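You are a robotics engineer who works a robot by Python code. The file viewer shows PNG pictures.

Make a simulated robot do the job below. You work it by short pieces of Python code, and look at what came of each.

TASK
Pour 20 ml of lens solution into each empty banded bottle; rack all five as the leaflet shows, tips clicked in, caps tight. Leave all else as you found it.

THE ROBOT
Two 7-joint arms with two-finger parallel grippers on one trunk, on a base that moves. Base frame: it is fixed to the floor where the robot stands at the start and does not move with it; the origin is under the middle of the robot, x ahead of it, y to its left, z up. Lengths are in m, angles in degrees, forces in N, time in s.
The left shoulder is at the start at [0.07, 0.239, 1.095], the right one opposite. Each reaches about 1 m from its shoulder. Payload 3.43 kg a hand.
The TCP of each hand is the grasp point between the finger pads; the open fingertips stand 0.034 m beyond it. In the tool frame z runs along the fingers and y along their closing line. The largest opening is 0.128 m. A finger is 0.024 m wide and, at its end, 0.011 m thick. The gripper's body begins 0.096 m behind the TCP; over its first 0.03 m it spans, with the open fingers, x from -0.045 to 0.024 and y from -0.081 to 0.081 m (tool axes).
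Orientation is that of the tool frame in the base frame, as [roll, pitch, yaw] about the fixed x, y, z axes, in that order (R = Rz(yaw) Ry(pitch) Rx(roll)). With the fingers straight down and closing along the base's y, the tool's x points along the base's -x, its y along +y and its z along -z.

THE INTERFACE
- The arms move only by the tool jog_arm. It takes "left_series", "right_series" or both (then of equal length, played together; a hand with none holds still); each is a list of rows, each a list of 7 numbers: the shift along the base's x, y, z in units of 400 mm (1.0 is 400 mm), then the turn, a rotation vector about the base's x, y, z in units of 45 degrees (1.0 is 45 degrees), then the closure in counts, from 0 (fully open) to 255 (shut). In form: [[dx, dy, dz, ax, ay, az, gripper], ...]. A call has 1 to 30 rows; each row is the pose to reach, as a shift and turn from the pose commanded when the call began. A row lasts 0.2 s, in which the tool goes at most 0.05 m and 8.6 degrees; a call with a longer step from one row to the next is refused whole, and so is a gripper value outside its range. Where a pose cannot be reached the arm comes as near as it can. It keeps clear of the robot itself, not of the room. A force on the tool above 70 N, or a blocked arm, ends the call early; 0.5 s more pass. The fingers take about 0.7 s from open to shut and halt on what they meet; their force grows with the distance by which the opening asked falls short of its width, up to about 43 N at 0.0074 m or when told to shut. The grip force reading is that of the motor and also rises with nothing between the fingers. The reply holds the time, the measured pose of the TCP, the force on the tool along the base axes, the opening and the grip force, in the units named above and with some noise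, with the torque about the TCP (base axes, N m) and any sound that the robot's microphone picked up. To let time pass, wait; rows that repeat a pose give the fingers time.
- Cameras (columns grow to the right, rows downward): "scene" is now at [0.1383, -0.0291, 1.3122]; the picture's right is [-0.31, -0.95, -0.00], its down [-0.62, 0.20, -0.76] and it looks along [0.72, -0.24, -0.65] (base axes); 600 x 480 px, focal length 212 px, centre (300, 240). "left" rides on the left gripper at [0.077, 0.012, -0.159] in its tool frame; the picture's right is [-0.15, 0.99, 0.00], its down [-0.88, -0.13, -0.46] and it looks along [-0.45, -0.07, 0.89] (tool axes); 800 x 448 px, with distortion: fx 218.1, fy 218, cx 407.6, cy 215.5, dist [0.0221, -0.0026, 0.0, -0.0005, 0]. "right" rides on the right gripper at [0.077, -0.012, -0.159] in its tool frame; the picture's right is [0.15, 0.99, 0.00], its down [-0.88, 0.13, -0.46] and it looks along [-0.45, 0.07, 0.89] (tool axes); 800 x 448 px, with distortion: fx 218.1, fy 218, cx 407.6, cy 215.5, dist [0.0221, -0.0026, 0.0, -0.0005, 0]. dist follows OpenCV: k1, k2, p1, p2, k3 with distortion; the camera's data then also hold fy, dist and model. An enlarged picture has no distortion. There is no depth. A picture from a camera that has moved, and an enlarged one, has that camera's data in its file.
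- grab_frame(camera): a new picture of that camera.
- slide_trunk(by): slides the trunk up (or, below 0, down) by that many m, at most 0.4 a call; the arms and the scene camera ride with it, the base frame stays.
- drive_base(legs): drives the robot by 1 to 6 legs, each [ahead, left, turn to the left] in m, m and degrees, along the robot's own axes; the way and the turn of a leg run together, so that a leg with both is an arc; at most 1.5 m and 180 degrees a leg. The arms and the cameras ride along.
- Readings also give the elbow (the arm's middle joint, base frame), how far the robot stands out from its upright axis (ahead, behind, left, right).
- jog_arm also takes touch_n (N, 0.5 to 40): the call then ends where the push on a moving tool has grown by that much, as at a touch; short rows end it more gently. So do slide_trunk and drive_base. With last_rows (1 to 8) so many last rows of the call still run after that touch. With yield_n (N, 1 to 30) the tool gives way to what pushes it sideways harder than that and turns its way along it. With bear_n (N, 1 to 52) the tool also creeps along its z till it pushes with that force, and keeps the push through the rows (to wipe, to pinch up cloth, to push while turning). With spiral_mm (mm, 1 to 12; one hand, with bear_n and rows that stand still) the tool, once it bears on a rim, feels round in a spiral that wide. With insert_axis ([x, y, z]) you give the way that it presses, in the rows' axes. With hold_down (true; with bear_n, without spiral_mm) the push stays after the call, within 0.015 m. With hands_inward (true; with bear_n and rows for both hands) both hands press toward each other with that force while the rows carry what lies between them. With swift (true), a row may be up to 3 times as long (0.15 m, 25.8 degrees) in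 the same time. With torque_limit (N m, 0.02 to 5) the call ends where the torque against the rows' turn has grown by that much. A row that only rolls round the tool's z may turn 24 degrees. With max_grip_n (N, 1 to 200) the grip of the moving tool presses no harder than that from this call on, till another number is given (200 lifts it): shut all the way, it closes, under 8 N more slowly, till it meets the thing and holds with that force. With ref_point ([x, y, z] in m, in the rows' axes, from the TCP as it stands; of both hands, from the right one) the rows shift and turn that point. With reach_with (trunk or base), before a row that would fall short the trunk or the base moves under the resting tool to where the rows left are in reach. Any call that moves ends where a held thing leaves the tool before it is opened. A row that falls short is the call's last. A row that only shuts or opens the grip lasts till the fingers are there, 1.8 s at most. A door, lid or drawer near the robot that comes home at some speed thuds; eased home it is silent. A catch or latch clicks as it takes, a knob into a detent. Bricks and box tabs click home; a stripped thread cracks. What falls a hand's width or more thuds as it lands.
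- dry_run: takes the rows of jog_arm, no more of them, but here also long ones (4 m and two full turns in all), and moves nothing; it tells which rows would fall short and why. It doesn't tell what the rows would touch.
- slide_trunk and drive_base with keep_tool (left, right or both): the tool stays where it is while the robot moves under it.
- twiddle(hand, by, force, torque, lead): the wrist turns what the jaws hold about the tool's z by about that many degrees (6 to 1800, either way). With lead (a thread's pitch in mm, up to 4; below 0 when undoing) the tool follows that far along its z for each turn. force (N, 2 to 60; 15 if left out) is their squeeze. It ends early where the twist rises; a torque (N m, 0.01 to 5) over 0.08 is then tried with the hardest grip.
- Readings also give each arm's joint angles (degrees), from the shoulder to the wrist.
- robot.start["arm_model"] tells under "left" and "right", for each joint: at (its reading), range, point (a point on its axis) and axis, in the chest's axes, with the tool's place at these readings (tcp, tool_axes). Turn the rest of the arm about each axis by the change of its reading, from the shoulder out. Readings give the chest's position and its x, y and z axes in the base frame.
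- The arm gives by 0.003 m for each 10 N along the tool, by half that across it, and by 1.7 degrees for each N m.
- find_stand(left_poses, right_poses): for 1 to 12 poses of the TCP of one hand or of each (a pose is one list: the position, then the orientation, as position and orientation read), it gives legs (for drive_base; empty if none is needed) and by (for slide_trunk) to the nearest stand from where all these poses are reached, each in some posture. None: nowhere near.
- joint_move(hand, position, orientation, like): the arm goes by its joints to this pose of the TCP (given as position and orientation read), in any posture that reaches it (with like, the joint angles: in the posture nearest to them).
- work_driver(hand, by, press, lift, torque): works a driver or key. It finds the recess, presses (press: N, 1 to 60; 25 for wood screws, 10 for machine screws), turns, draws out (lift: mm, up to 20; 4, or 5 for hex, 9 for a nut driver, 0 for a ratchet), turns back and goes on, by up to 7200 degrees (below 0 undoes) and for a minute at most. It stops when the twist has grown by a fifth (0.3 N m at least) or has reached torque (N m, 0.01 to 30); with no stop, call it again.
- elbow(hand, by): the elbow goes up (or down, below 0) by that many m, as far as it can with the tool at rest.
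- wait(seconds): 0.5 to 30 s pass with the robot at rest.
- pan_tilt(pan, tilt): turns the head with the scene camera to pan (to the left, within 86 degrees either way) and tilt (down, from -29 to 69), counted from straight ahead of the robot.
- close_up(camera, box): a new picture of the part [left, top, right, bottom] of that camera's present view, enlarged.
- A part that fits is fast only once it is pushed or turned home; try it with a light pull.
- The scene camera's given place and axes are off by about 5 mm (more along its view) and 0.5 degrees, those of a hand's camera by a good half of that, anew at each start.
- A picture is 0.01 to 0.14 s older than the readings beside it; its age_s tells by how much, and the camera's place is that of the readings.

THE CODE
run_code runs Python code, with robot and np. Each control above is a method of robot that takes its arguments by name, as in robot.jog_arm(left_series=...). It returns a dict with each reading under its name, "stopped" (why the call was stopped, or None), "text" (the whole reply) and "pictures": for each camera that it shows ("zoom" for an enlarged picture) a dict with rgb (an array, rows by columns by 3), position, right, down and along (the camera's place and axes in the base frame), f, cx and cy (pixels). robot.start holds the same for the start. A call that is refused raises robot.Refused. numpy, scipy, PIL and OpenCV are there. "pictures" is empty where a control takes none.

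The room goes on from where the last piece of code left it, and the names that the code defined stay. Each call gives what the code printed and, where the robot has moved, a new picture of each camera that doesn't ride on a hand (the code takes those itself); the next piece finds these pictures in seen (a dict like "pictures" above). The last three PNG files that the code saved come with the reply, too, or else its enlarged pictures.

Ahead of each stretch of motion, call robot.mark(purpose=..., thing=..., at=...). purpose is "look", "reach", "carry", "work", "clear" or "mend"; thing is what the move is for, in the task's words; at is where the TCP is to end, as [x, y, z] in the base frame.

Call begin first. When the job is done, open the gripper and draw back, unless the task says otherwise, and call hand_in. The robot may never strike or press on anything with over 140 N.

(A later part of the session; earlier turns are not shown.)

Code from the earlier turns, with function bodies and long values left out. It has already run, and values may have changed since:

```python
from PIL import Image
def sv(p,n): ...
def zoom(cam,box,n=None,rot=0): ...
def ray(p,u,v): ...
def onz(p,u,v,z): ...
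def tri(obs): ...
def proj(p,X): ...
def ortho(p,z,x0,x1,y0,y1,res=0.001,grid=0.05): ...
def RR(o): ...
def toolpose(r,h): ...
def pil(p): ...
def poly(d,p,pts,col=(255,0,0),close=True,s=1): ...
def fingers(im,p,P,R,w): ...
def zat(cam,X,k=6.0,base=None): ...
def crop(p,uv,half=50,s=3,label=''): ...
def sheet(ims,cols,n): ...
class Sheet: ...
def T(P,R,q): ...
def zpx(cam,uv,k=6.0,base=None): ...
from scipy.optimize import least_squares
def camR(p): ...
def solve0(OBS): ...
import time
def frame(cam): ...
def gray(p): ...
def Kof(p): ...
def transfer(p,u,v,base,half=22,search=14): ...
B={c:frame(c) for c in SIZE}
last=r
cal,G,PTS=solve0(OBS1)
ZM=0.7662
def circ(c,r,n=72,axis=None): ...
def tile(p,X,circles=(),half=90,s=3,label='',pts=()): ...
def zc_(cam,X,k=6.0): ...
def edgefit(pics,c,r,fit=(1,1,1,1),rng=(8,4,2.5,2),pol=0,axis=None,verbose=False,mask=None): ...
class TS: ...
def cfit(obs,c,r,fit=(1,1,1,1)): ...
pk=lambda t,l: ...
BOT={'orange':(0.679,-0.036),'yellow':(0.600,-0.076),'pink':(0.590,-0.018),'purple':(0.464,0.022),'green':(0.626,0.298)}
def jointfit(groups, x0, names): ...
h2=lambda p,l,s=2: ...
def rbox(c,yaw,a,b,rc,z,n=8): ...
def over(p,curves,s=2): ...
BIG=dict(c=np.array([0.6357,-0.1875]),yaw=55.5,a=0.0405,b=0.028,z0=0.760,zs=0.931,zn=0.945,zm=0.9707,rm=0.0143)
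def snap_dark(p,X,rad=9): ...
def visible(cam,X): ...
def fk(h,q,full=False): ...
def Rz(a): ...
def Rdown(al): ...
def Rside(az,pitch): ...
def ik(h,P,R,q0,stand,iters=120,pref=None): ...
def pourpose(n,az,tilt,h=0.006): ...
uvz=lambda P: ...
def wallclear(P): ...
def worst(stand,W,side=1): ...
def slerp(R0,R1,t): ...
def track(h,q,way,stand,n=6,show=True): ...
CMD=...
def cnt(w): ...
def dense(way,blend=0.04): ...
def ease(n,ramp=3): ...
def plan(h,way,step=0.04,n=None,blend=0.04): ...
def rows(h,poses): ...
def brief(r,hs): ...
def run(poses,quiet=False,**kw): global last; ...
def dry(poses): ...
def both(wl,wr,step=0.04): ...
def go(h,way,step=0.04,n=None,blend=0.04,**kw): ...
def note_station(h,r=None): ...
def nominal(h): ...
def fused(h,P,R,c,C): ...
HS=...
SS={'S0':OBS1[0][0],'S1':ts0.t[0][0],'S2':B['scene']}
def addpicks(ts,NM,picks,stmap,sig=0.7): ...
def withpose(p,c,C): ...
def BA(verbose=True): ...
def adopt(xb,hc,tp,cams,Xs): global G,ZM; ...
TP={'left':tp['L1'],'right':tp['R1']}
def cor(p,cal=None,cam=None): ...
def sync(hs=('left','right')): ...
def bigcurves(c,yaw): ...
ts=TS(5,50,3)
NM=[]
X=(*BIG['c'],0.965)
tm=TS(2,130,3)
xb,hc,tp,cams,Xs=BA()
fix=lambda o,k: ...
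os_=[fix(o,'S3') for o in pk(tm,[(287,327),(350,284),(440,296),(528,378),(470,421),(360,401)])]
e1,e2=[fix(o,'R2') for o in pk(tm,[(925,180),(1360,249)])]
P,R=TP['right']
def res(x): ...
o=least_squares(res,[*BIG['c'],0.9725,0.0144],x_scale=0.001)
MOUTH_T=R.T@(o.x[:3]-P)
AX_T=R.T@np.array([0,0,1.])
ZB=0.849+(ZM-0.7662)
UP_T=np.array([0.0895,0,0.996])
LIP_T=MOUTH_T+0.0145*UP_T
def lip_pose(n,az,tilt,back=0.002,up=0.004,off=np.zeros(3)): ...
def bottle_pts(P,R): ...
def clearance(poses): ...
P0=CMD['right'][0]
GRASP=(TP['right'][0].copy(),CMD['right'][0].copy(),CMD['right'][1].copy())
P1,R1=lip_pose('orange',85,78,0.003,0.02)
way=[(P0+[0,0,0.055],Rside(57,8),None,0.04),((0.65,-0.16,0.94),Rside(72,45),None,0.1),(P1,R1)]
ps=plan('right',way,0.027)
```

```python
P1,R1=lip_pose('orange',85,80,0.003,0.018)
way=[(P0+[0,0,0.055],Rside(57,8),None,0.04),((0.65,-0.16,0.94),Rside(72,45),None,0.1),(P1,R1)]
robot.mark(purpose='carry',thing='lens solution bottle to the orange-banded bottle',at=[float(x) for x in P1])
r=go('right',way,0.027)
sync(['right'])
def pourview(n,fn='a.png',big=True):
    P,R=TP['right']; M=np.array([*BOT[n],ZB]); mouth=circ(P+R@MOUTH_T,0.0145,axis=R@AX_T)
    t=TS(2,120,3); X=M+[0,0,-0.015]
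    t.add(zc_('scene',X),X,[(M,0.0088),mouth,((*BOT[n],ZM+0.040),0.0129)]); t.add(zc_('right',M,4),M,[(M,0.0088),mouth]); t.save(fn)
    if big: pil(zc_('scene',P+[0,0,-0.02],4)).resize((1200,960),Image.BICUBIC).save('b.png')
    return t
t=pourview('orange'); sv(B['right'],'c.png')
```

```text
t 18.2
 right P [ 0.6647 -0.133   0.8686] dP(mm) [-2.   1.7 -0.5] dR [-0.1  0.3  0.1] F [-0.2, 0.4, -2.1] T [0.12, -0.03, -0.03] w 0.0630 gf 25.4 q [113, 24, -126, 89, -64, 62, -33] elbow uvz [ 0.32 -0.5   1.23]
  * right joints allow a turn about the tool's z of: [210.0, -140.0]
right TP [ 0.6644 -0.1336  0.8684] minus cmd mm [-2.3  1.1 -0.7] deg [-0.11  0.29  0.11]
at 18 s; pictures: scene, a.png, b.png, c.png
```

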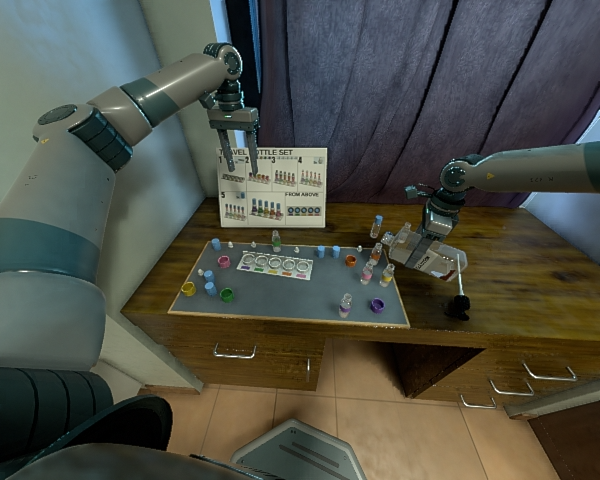

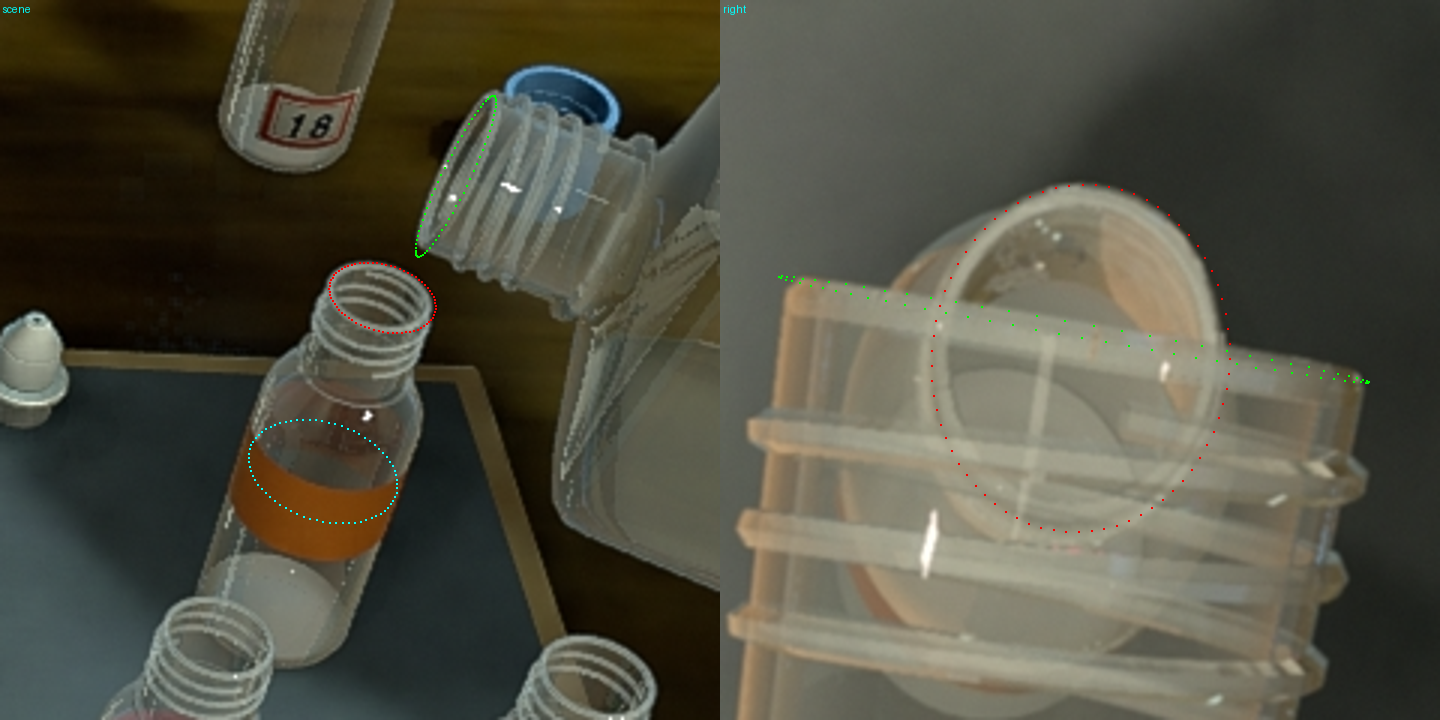

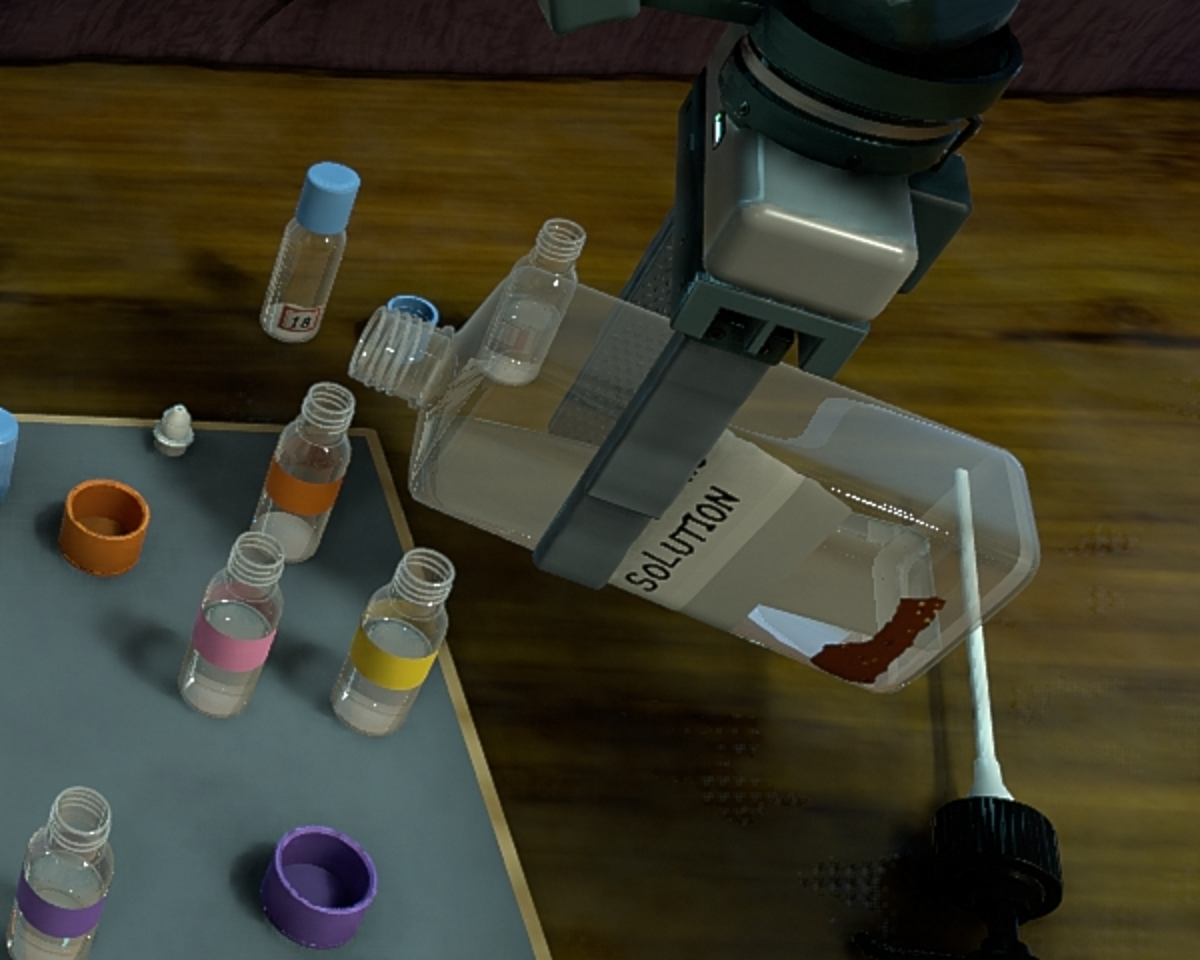

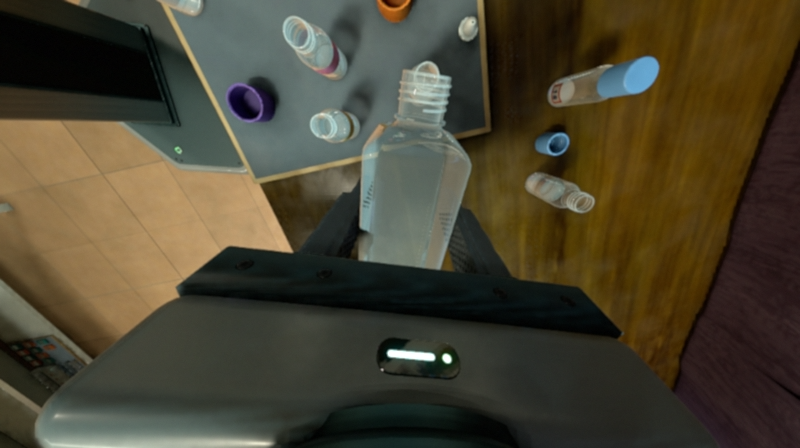

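```python
CMD['right'][0]=CMD['right'][0]+np.array([-0.0023,0.0011,-0.0005]); GRASP=(GRASP[0],GRASP[1]+np.array([-0.0023,0.0011,-0.0005]),GRASP[2])
LIP_T=MOUTH_T+0.0142*UP_T-0.0003*AX_T
P,R=TP['right']; pb=zc_('scene',P+[0,0,-0.02],4)
def onplane(p,u,v,P0,n):
    o,d=ray(p,u,v); return o+d*((P0-o)@n)/(d@n)
far=R[:,1]*np.sign(R[0,1])
for (p,u,v) in h2(pb,[(490,422),(540,432),(590,445)]): print(onplane(p,u,v,P+far*0.0305,far))
# voxel model of the bottle (s: from mouth down the axis, a: towards the pouring side)
s,a,b=np.meshgrid(np.arange(-0.2095,0,0.001),np.arange(-0.04,0.0401,0.0005),np.arange(-0.031,0.0311,0.001),indexing='ij')
k=np.clip((s+0.040)/0.013,0,1); A=0.0397*(1-k)+0.0129*k; Bq=0.0305*(1-k)+0.0129*k; rc=0.007*(1-k)+0.0129*k
ins=np.hypot(np.clip(np.abs(a)-(A-rc),0,None),np.clip(np.abs(b)-(Bq-rc),0,None))<=rc
vs,va=s[ins],a[ins]; dv=0.001*0.0005*0.001*1e6; print('capacity',len(vs)*dv,'now',(vs<-0.2095+0.0325).sum()*dv)
def level(V,tilt):
    t=np.radians(tilt); z=vs*np.cos(t)-(va-0.0129)*np.sin(t); return np.partition(z,int(V/dv))[int(V/dv)]
lipz=(P+R@(MOUTH_T+0.0129*UP_T))[2]
for V in (130,155,180): print(V,'level at 80:',round(lipz+level(V,80.1),4),[(t,round(level(V,t)*1000,1)) for t in (88,90,92,94,96,98)])
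t=TS(1,200,2.5); X=P+R@(MOUTH_T-0.05*AX_T); t.add(zc_('scene',X),X); t.save('a.png')
```

```text
[ 0.6978 -0.1001  0.8373]
[ 0.6962 -0.1179  0.8391]
[ 0.6947 -0.1359  0.8394]
capacity 862.206 now 158.7135
130 level at 80: 0.835 [(88, np.float64(-18.5)), (90, np.float64(-14.1)), (92, np.float64(-9.9)), (94, np.float64(-5.6)), (96, np.float64(-1.4)), (98, np.float64(2.8))]
155 level at 80: 0.8375 [(88, np.float64(-16.1)), (90, np.float64(-11.6)), (92, np.float64(-7.6)), (94, np.float64(-3.3)), (96, np.float64(0.9)), (98, np.float64(5.0))]
180 level at 80: 0.8399 [(88, np.float64(-13.8)), (90, np.float64(-9.6)), (92, np.float64(-5.3)), (94, np.float64(-1.0)), (96, np.float64(3.2)), (98, np.float64(7.2))]
at 18 s; pictures: a.png
```

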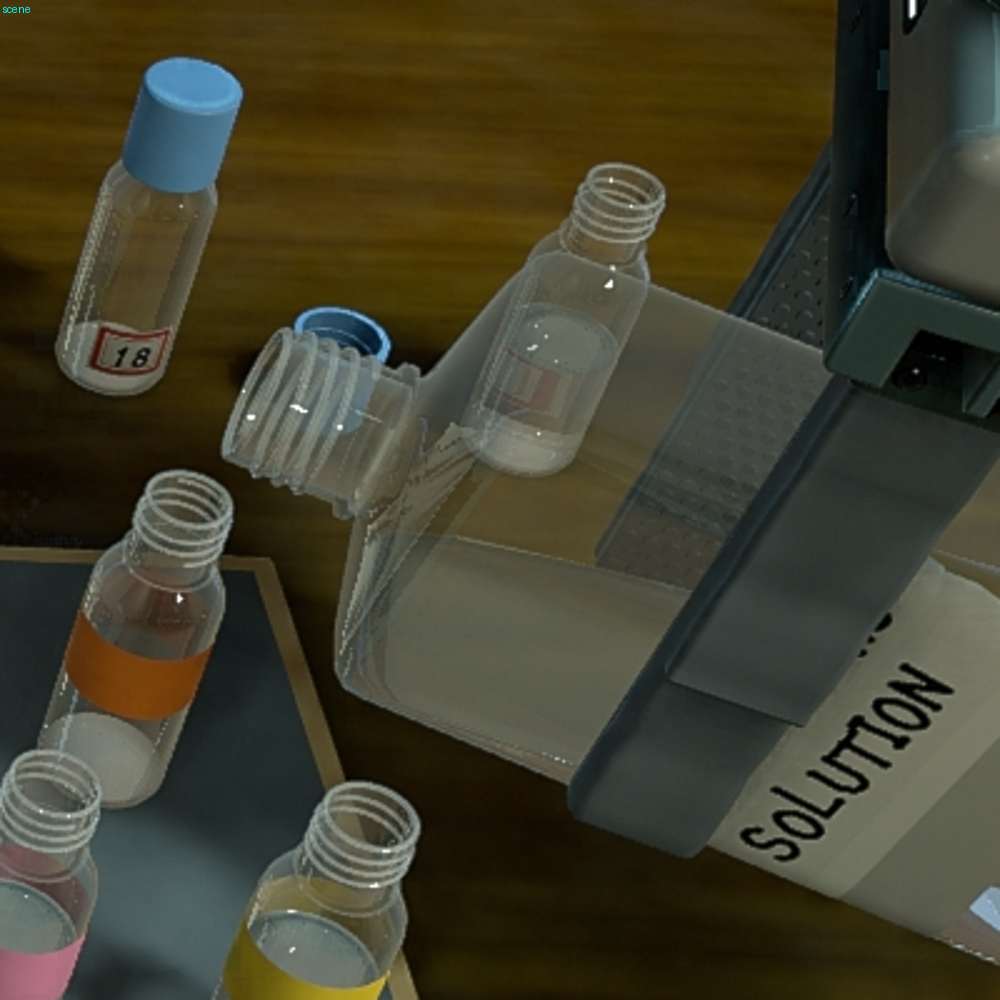

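```python
def tilt_rows(n,az,keys,off=np.zeros(3)):
    "keys: list of (tilt, back, up) per row"
    return [(*lip_pose(n,az,t,b,u,off),255) for t,b,u in keys]
f=ease(9,4)[0]
robot.mark(purpose='work',thing='pour 20 ml into the orange-banded bottle',at=[float(x) for x in lip_pose('orange',85,96)[0]])
r=run({'right':tilt_rows('orange',85,[(80+12*x,0.003-0.001*x,0.018-0.0138*x) for x in f])})
sync(['right']); t=pourview('orange',big=False)
P,R=TP['right']; t2=TS(1,200,2.5); X=P+R@(MOUTH_T-0.04*AX_T); t2.add(zc_('scene',X),X); t2.save('b.png')
print('lip',P+R@LIP_T-np.array([*BOT['orange'],ZB]))
```

```text
t 20.4
 right P [ 0.6672 -0.1299  0.8762] dP(mm) [0.2 1.7 1.8] dR [-0.5  0.3 -0. ] F [-0.8, 0.6, -2.5] T [0.06, -0.01, 0.02] w 0.0630 gf 26.6 q [113, 17, -126, 85, -67, 72, -29] elbow uvz [ 0.35 -0.45  1.24]
  * right joints allow a turn about the tool's z of: [210.0, -140.0]
right TP [ 0.666  -0.1311  0.8765] minus cmd mm [-1.   0.5  2.1] deg [-0.48  0.33  0.  ]
lip [-0.0013 -0.0016  0.0055]
at 21 s; pictures: scene, a.png, b.png
```

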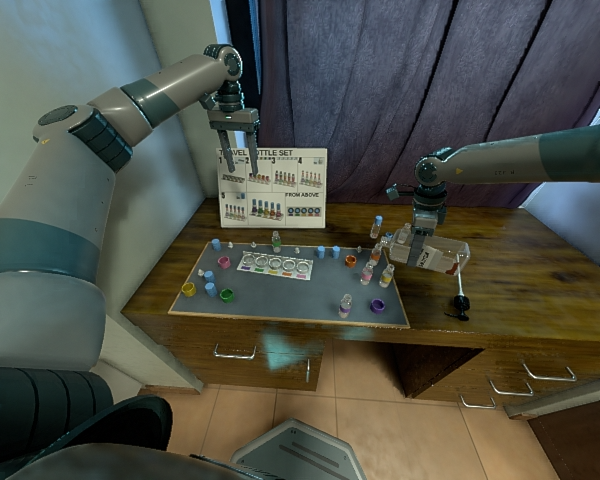

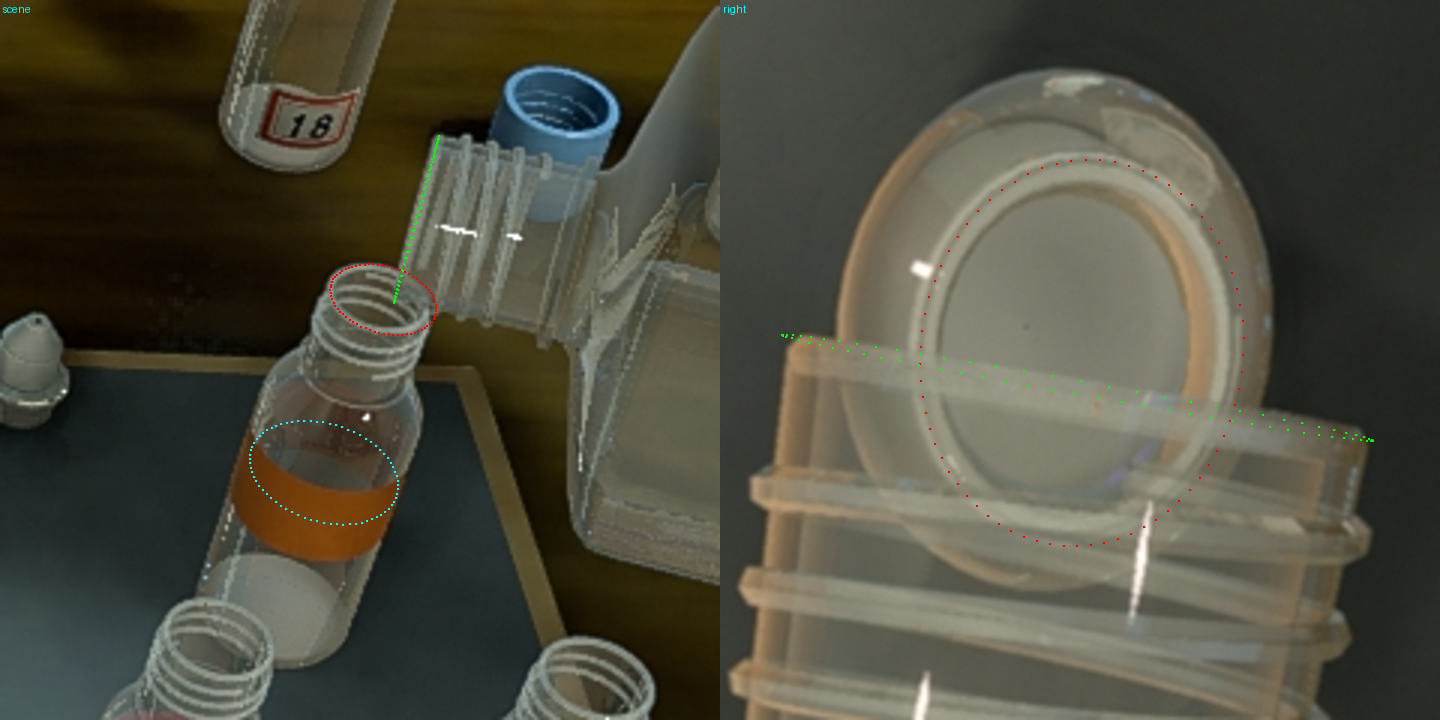

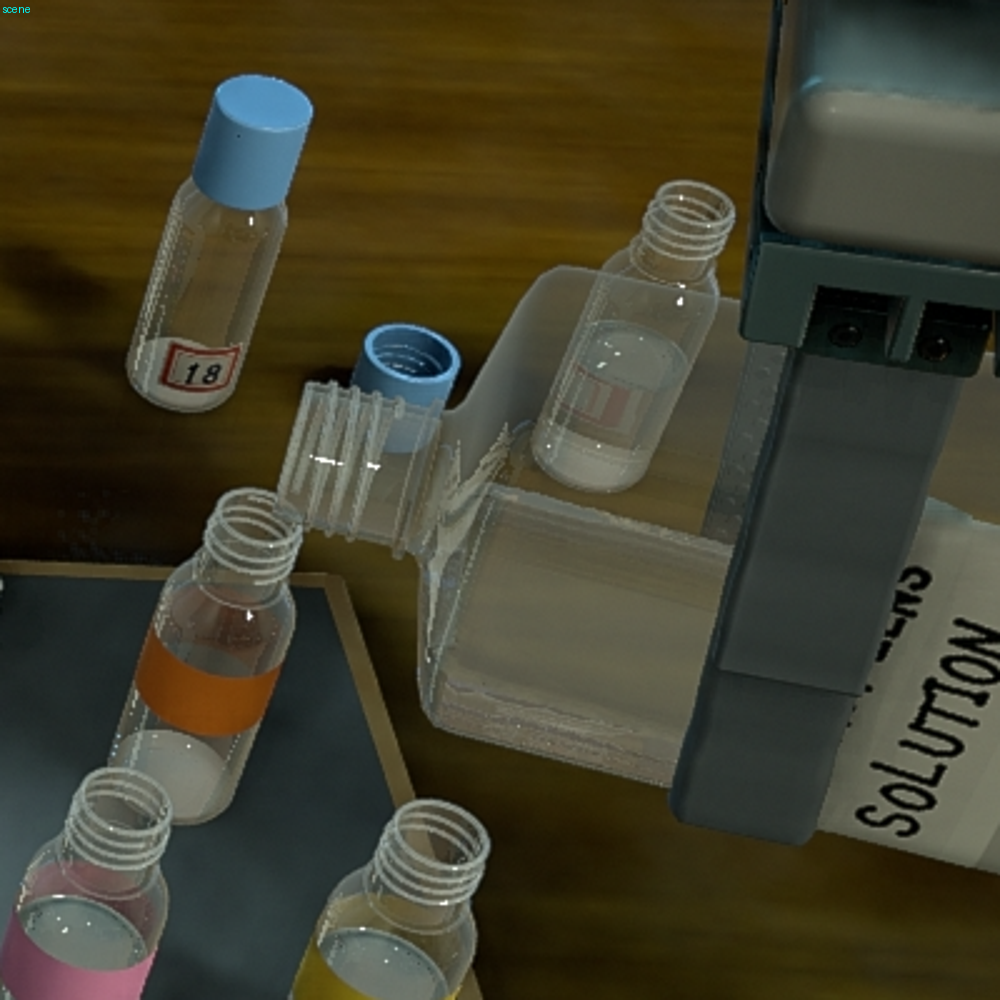

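```python
OFF=np.array([0.0003,0,-0.001])
def lvlview(n,fn,hs=(0.010,0.020,0.030,0.040)):
    B['scene']=frame('scene'); X=np.array([*BOT[n],ZM+0.05]); t=TS(2,95,4); p=zc_('scene',X)
    t.add(p,X,[]); t.add(p,X,[((*BOT[n],ZM+h),0.0129) for h in hs]); t.save(fn); return t
r=run({'right':tilt_rows('orange',85,[(92+2.5*x,0.002,0.0042) for x in (0.25,0.55,0.8,1,1)],OFF)})
t0=time.time(); B['right']=frame('right'); TP['right']=toolpose(r,'right'); pr=zc_('right',(*BOT['orange'],ZB),4); print(time.time()-t0)
sv(pr,'b.png'); lvlview('orange','a.png')
P,R=TP['right']; t2=TS(1,200,2.5); X=P+R@(MOUTH_T-0.04*AX_T); t2.add(zc_('scene',X),X); t2.save('c.png')
```

```text
t 22.2
 right P [ 0.6685 -0.1303  0.881 ] dP(mm) [1.2 0.4 3.7] dR [-0.1  0.1 -0.1] F [-0.7, 0.0, -2.3] T [0.05, 0.03, -0.01] w 0.0630 gf 26.5 q [113, 16, -126, 84, -68, 74, -28] elbow uvz [ 0.35 -0.45  1.24]
  * right joints allow a turn about the tool's z of: [210.0, -140.0]
5.558805704116821
at 23 s; pictures: scene, b.png, a.png, c.png
```

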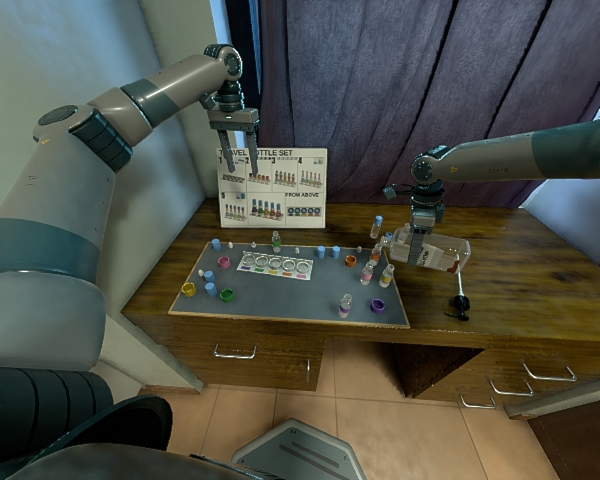

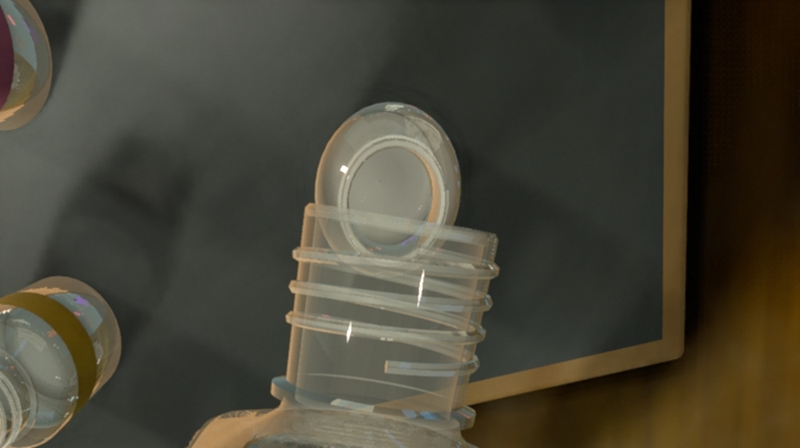

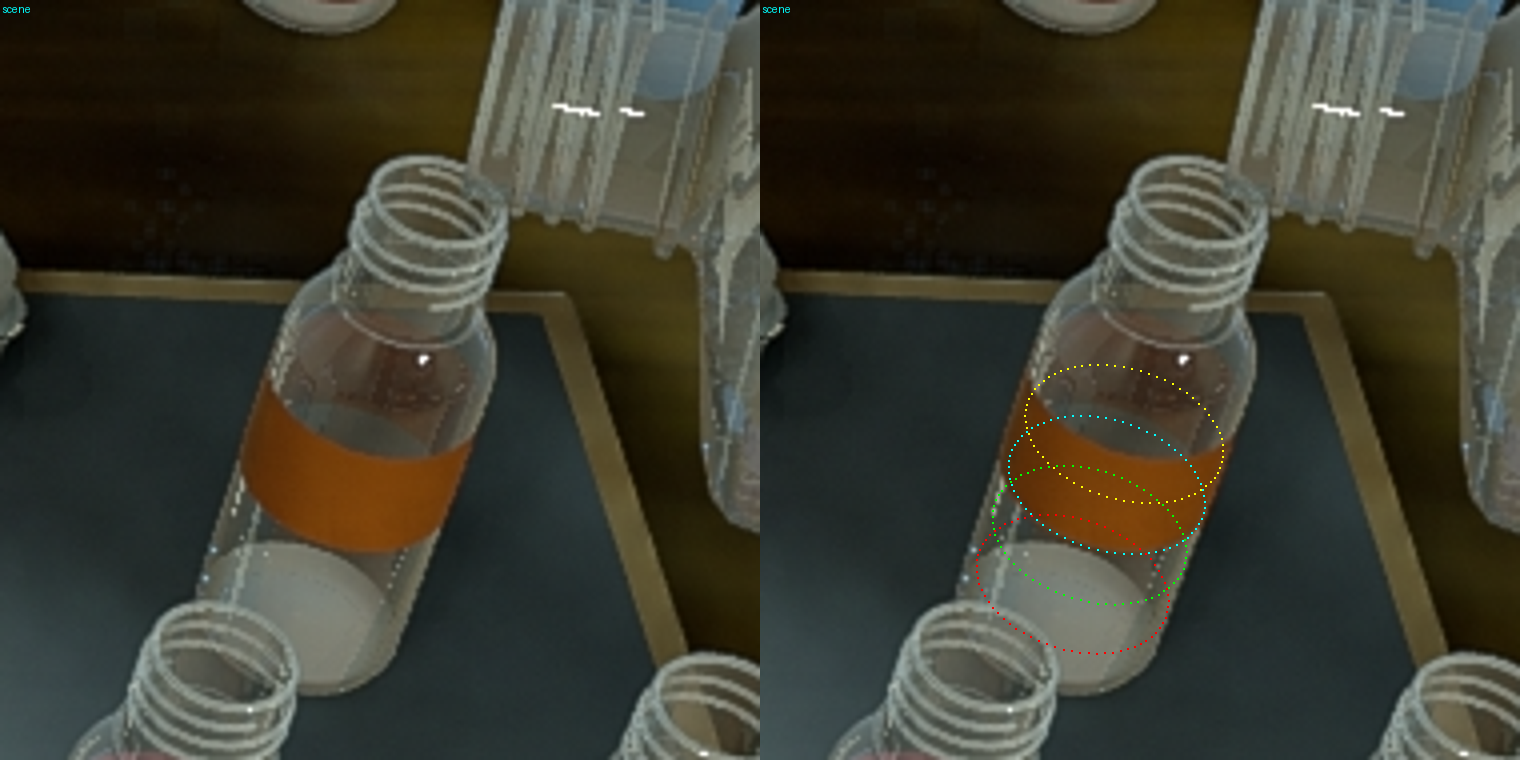

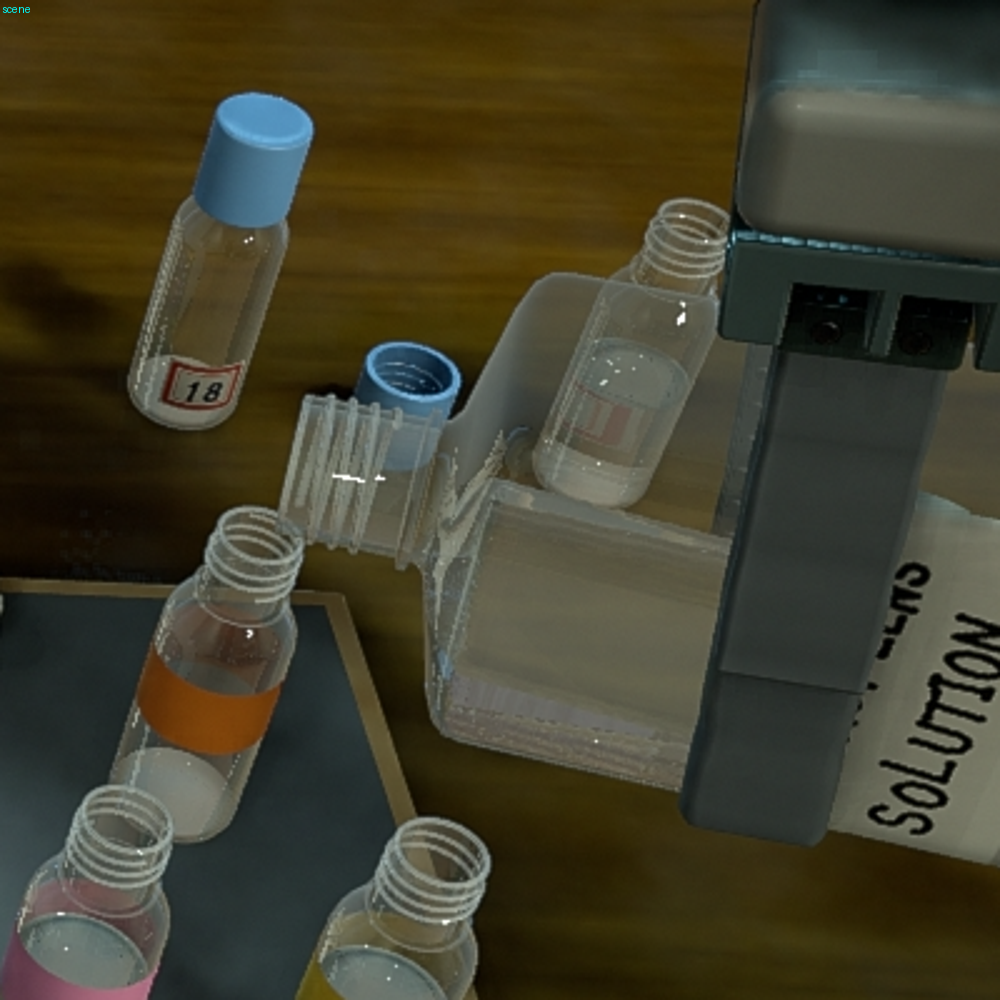

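```python
OFF=np.array([-0.0007,0.0003,-0.003])
def pourlook(n):
    B['right']=frame('right'); TP['right']=toolpose(last,'right'); pr=zc_('right',(*BOT[n],ZB-0.003),6)
    sv(pr,'b.png'); return lvlview(n,'a.png')
r=run({'right':tilt_rows('orange',85,[(94.5+1.2*x,0.002,0.0042) for x in (0.35,0.7,1,1)],OFF)})
pourlook('orange')
```

```text
t 23.9
 right P [ 0.6688 -0.1302  0.8777] dP(mm) [ 2.4 -0.3  0.5] dR [-0.1  0.4 -0.1] F [0.0, 0.1, -2.1] T [0.02, -0.04, 0.0] w 0.0630 gf 26.2 q [113, 15, -127, 83, -68, 75, -28] elbow uvz [ 0.36 -0.44  1.24]
  * right joints allow a turn about the tool's z of: [210.0, -140.0]
at 24 s; pictures: scene, b.png, a.png
```

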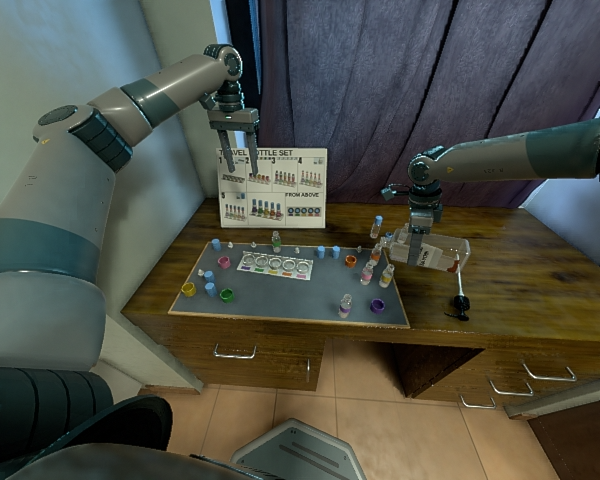

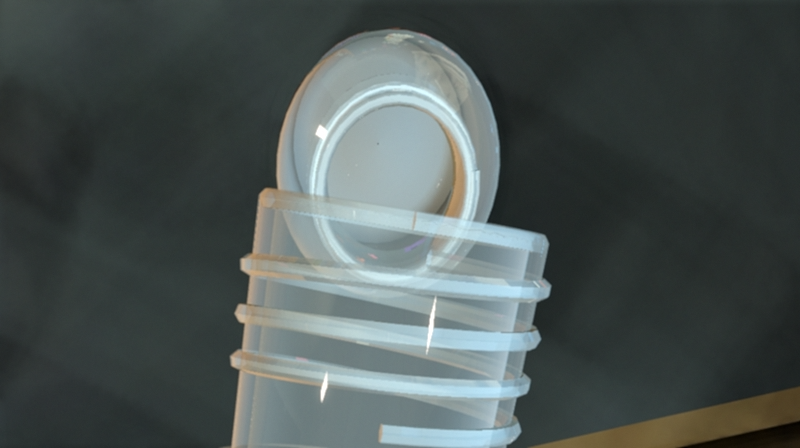

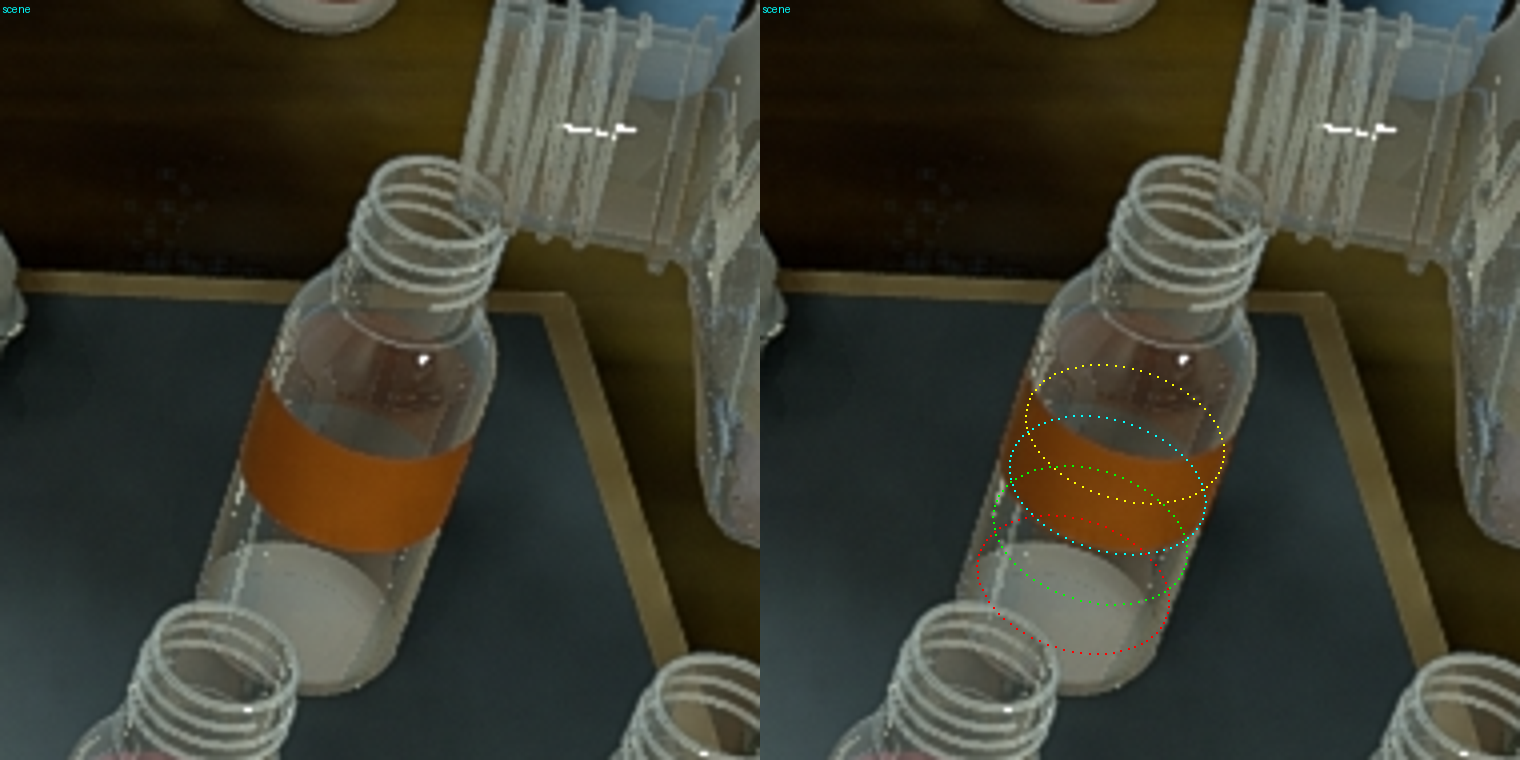

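```python
OFF=np.array([-0.0019,0.0003,-0.003])
r=run({'right':tilt_rows('orange',85,[(95.7+0.8*x,0.002,0.0042) for x in (0.5,1,1)],OFF)})
pourlook('orange'); pil(zc_('right',(*BOT['orange'],ZB),2.5)).save('c.png')
```

```text
t 25.1
 right P [ 0.6674 -0.13    0.8796] dP(mm) [ 2.2 -0.5  1.1] dR [-0.1  0.1 -0. ] F [-0.7, 0.4, -2.6] T [0.05, 0.02, -0.01] w 0.0630 gf 26.0 q [113, 15, -127, 84, -68, 75, -28] elbow uvz [ 0.36 -0.44  1.24]
  * right joints allow a turn about the tool's z of: [210.0, -140.0]
at 26 s; pictures: scene, b.png, a.png, c.png
```

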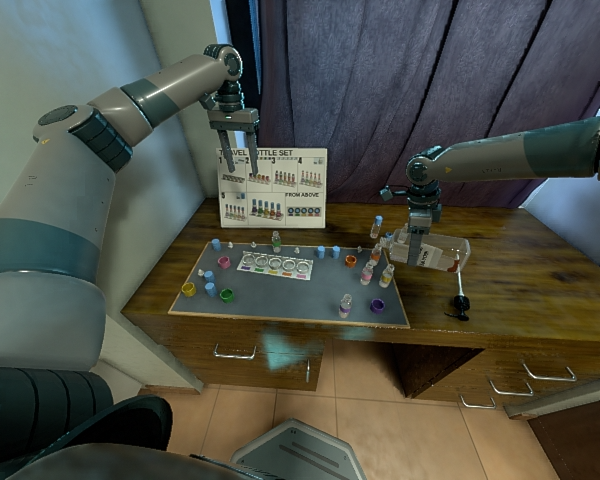

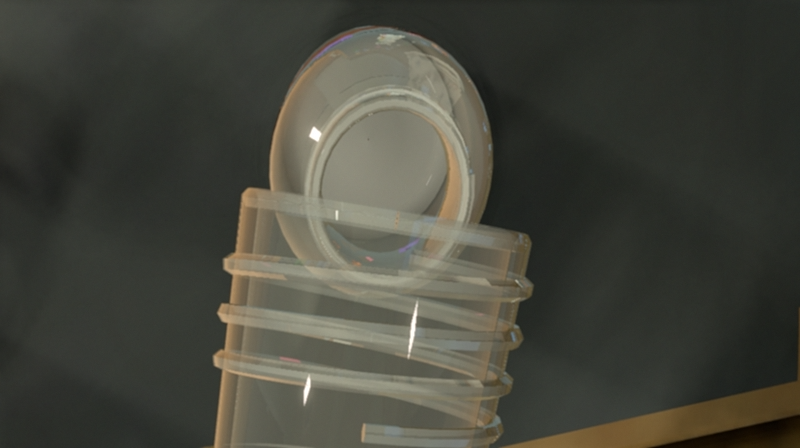

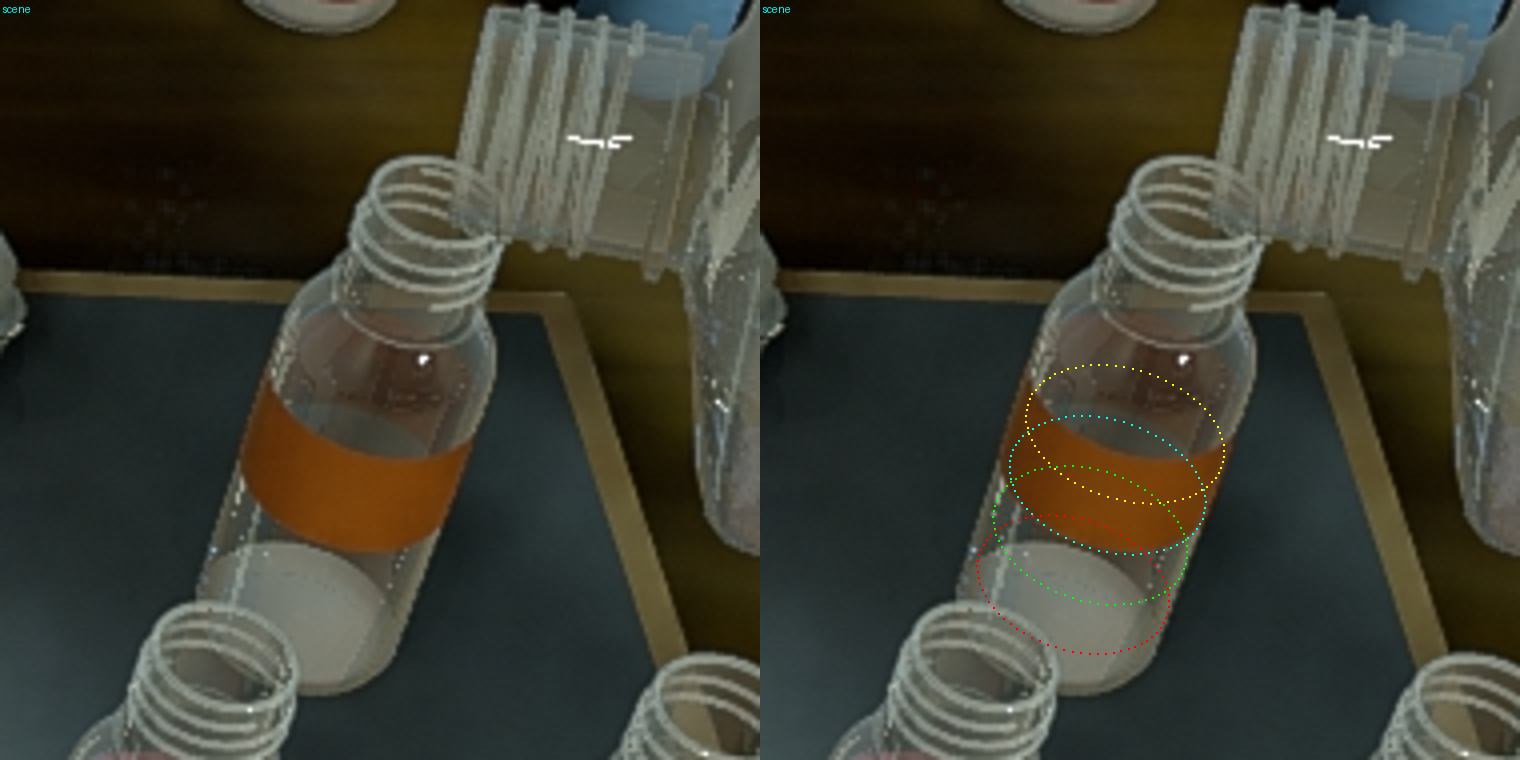

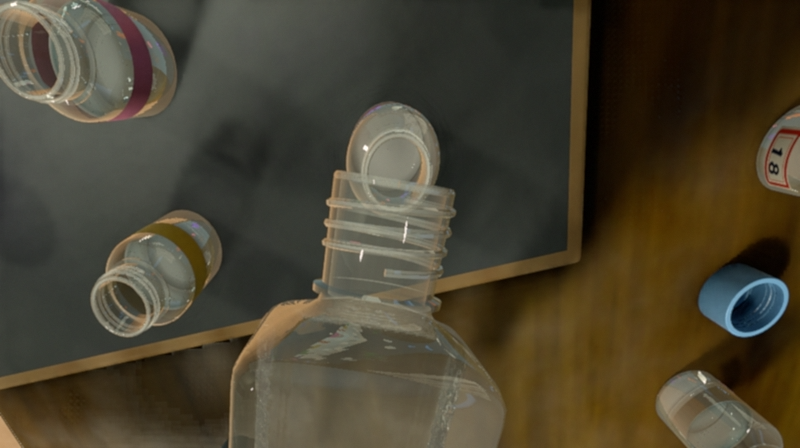

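```python
r=run({'right':tilt_rows('orange',85,[(96.5+0.8*x,0.002,0.0042) for x in (0.5,1,1)],OFF)})
pourlook('orange')
P,R=TP['right']; t2=TS(1,200,2.5); X=P+R@(MOUTH_T-0.04*AX_T); 
lipz=(P+R@(MOUTH_T+0.0129*UP_T))[2]
def wall_line(z,side): 
    pts=[]
    for s in np.linspace(-0.042,-0.12,30):
        Q=P+R@(MOUTH_T+s*AX_T+[0,side*0.0305,0]); u=R@UP_T; pts.append(Q+u*(z-Q[2])/u[2])
    return np.array(pts)
t2.add(zc_('scene',X),X,[wall_line(lipz,1),wall_line(lipz,-1)]); t2.save('c.png')
```

```text
t 26.5
 right P [ 0.6671 -0.1282  0.882 ] dP(mm) [1.9 1.  2.3] dR [-0.   0.3  0. ] F [0.0, 0.1, -2.4] T [0.02, 0.05, -0.03] w 0.0630 gf 26.1 q [113, 14, -127, 83, -68, 76, -28] elbow uvz [ 0.36 -0.43  1.25]
  * right joints allow a turn about the tool's z of: [210.0, -140.0]
at 27 s; pictures: scene, b.png, a.png, c.png
```

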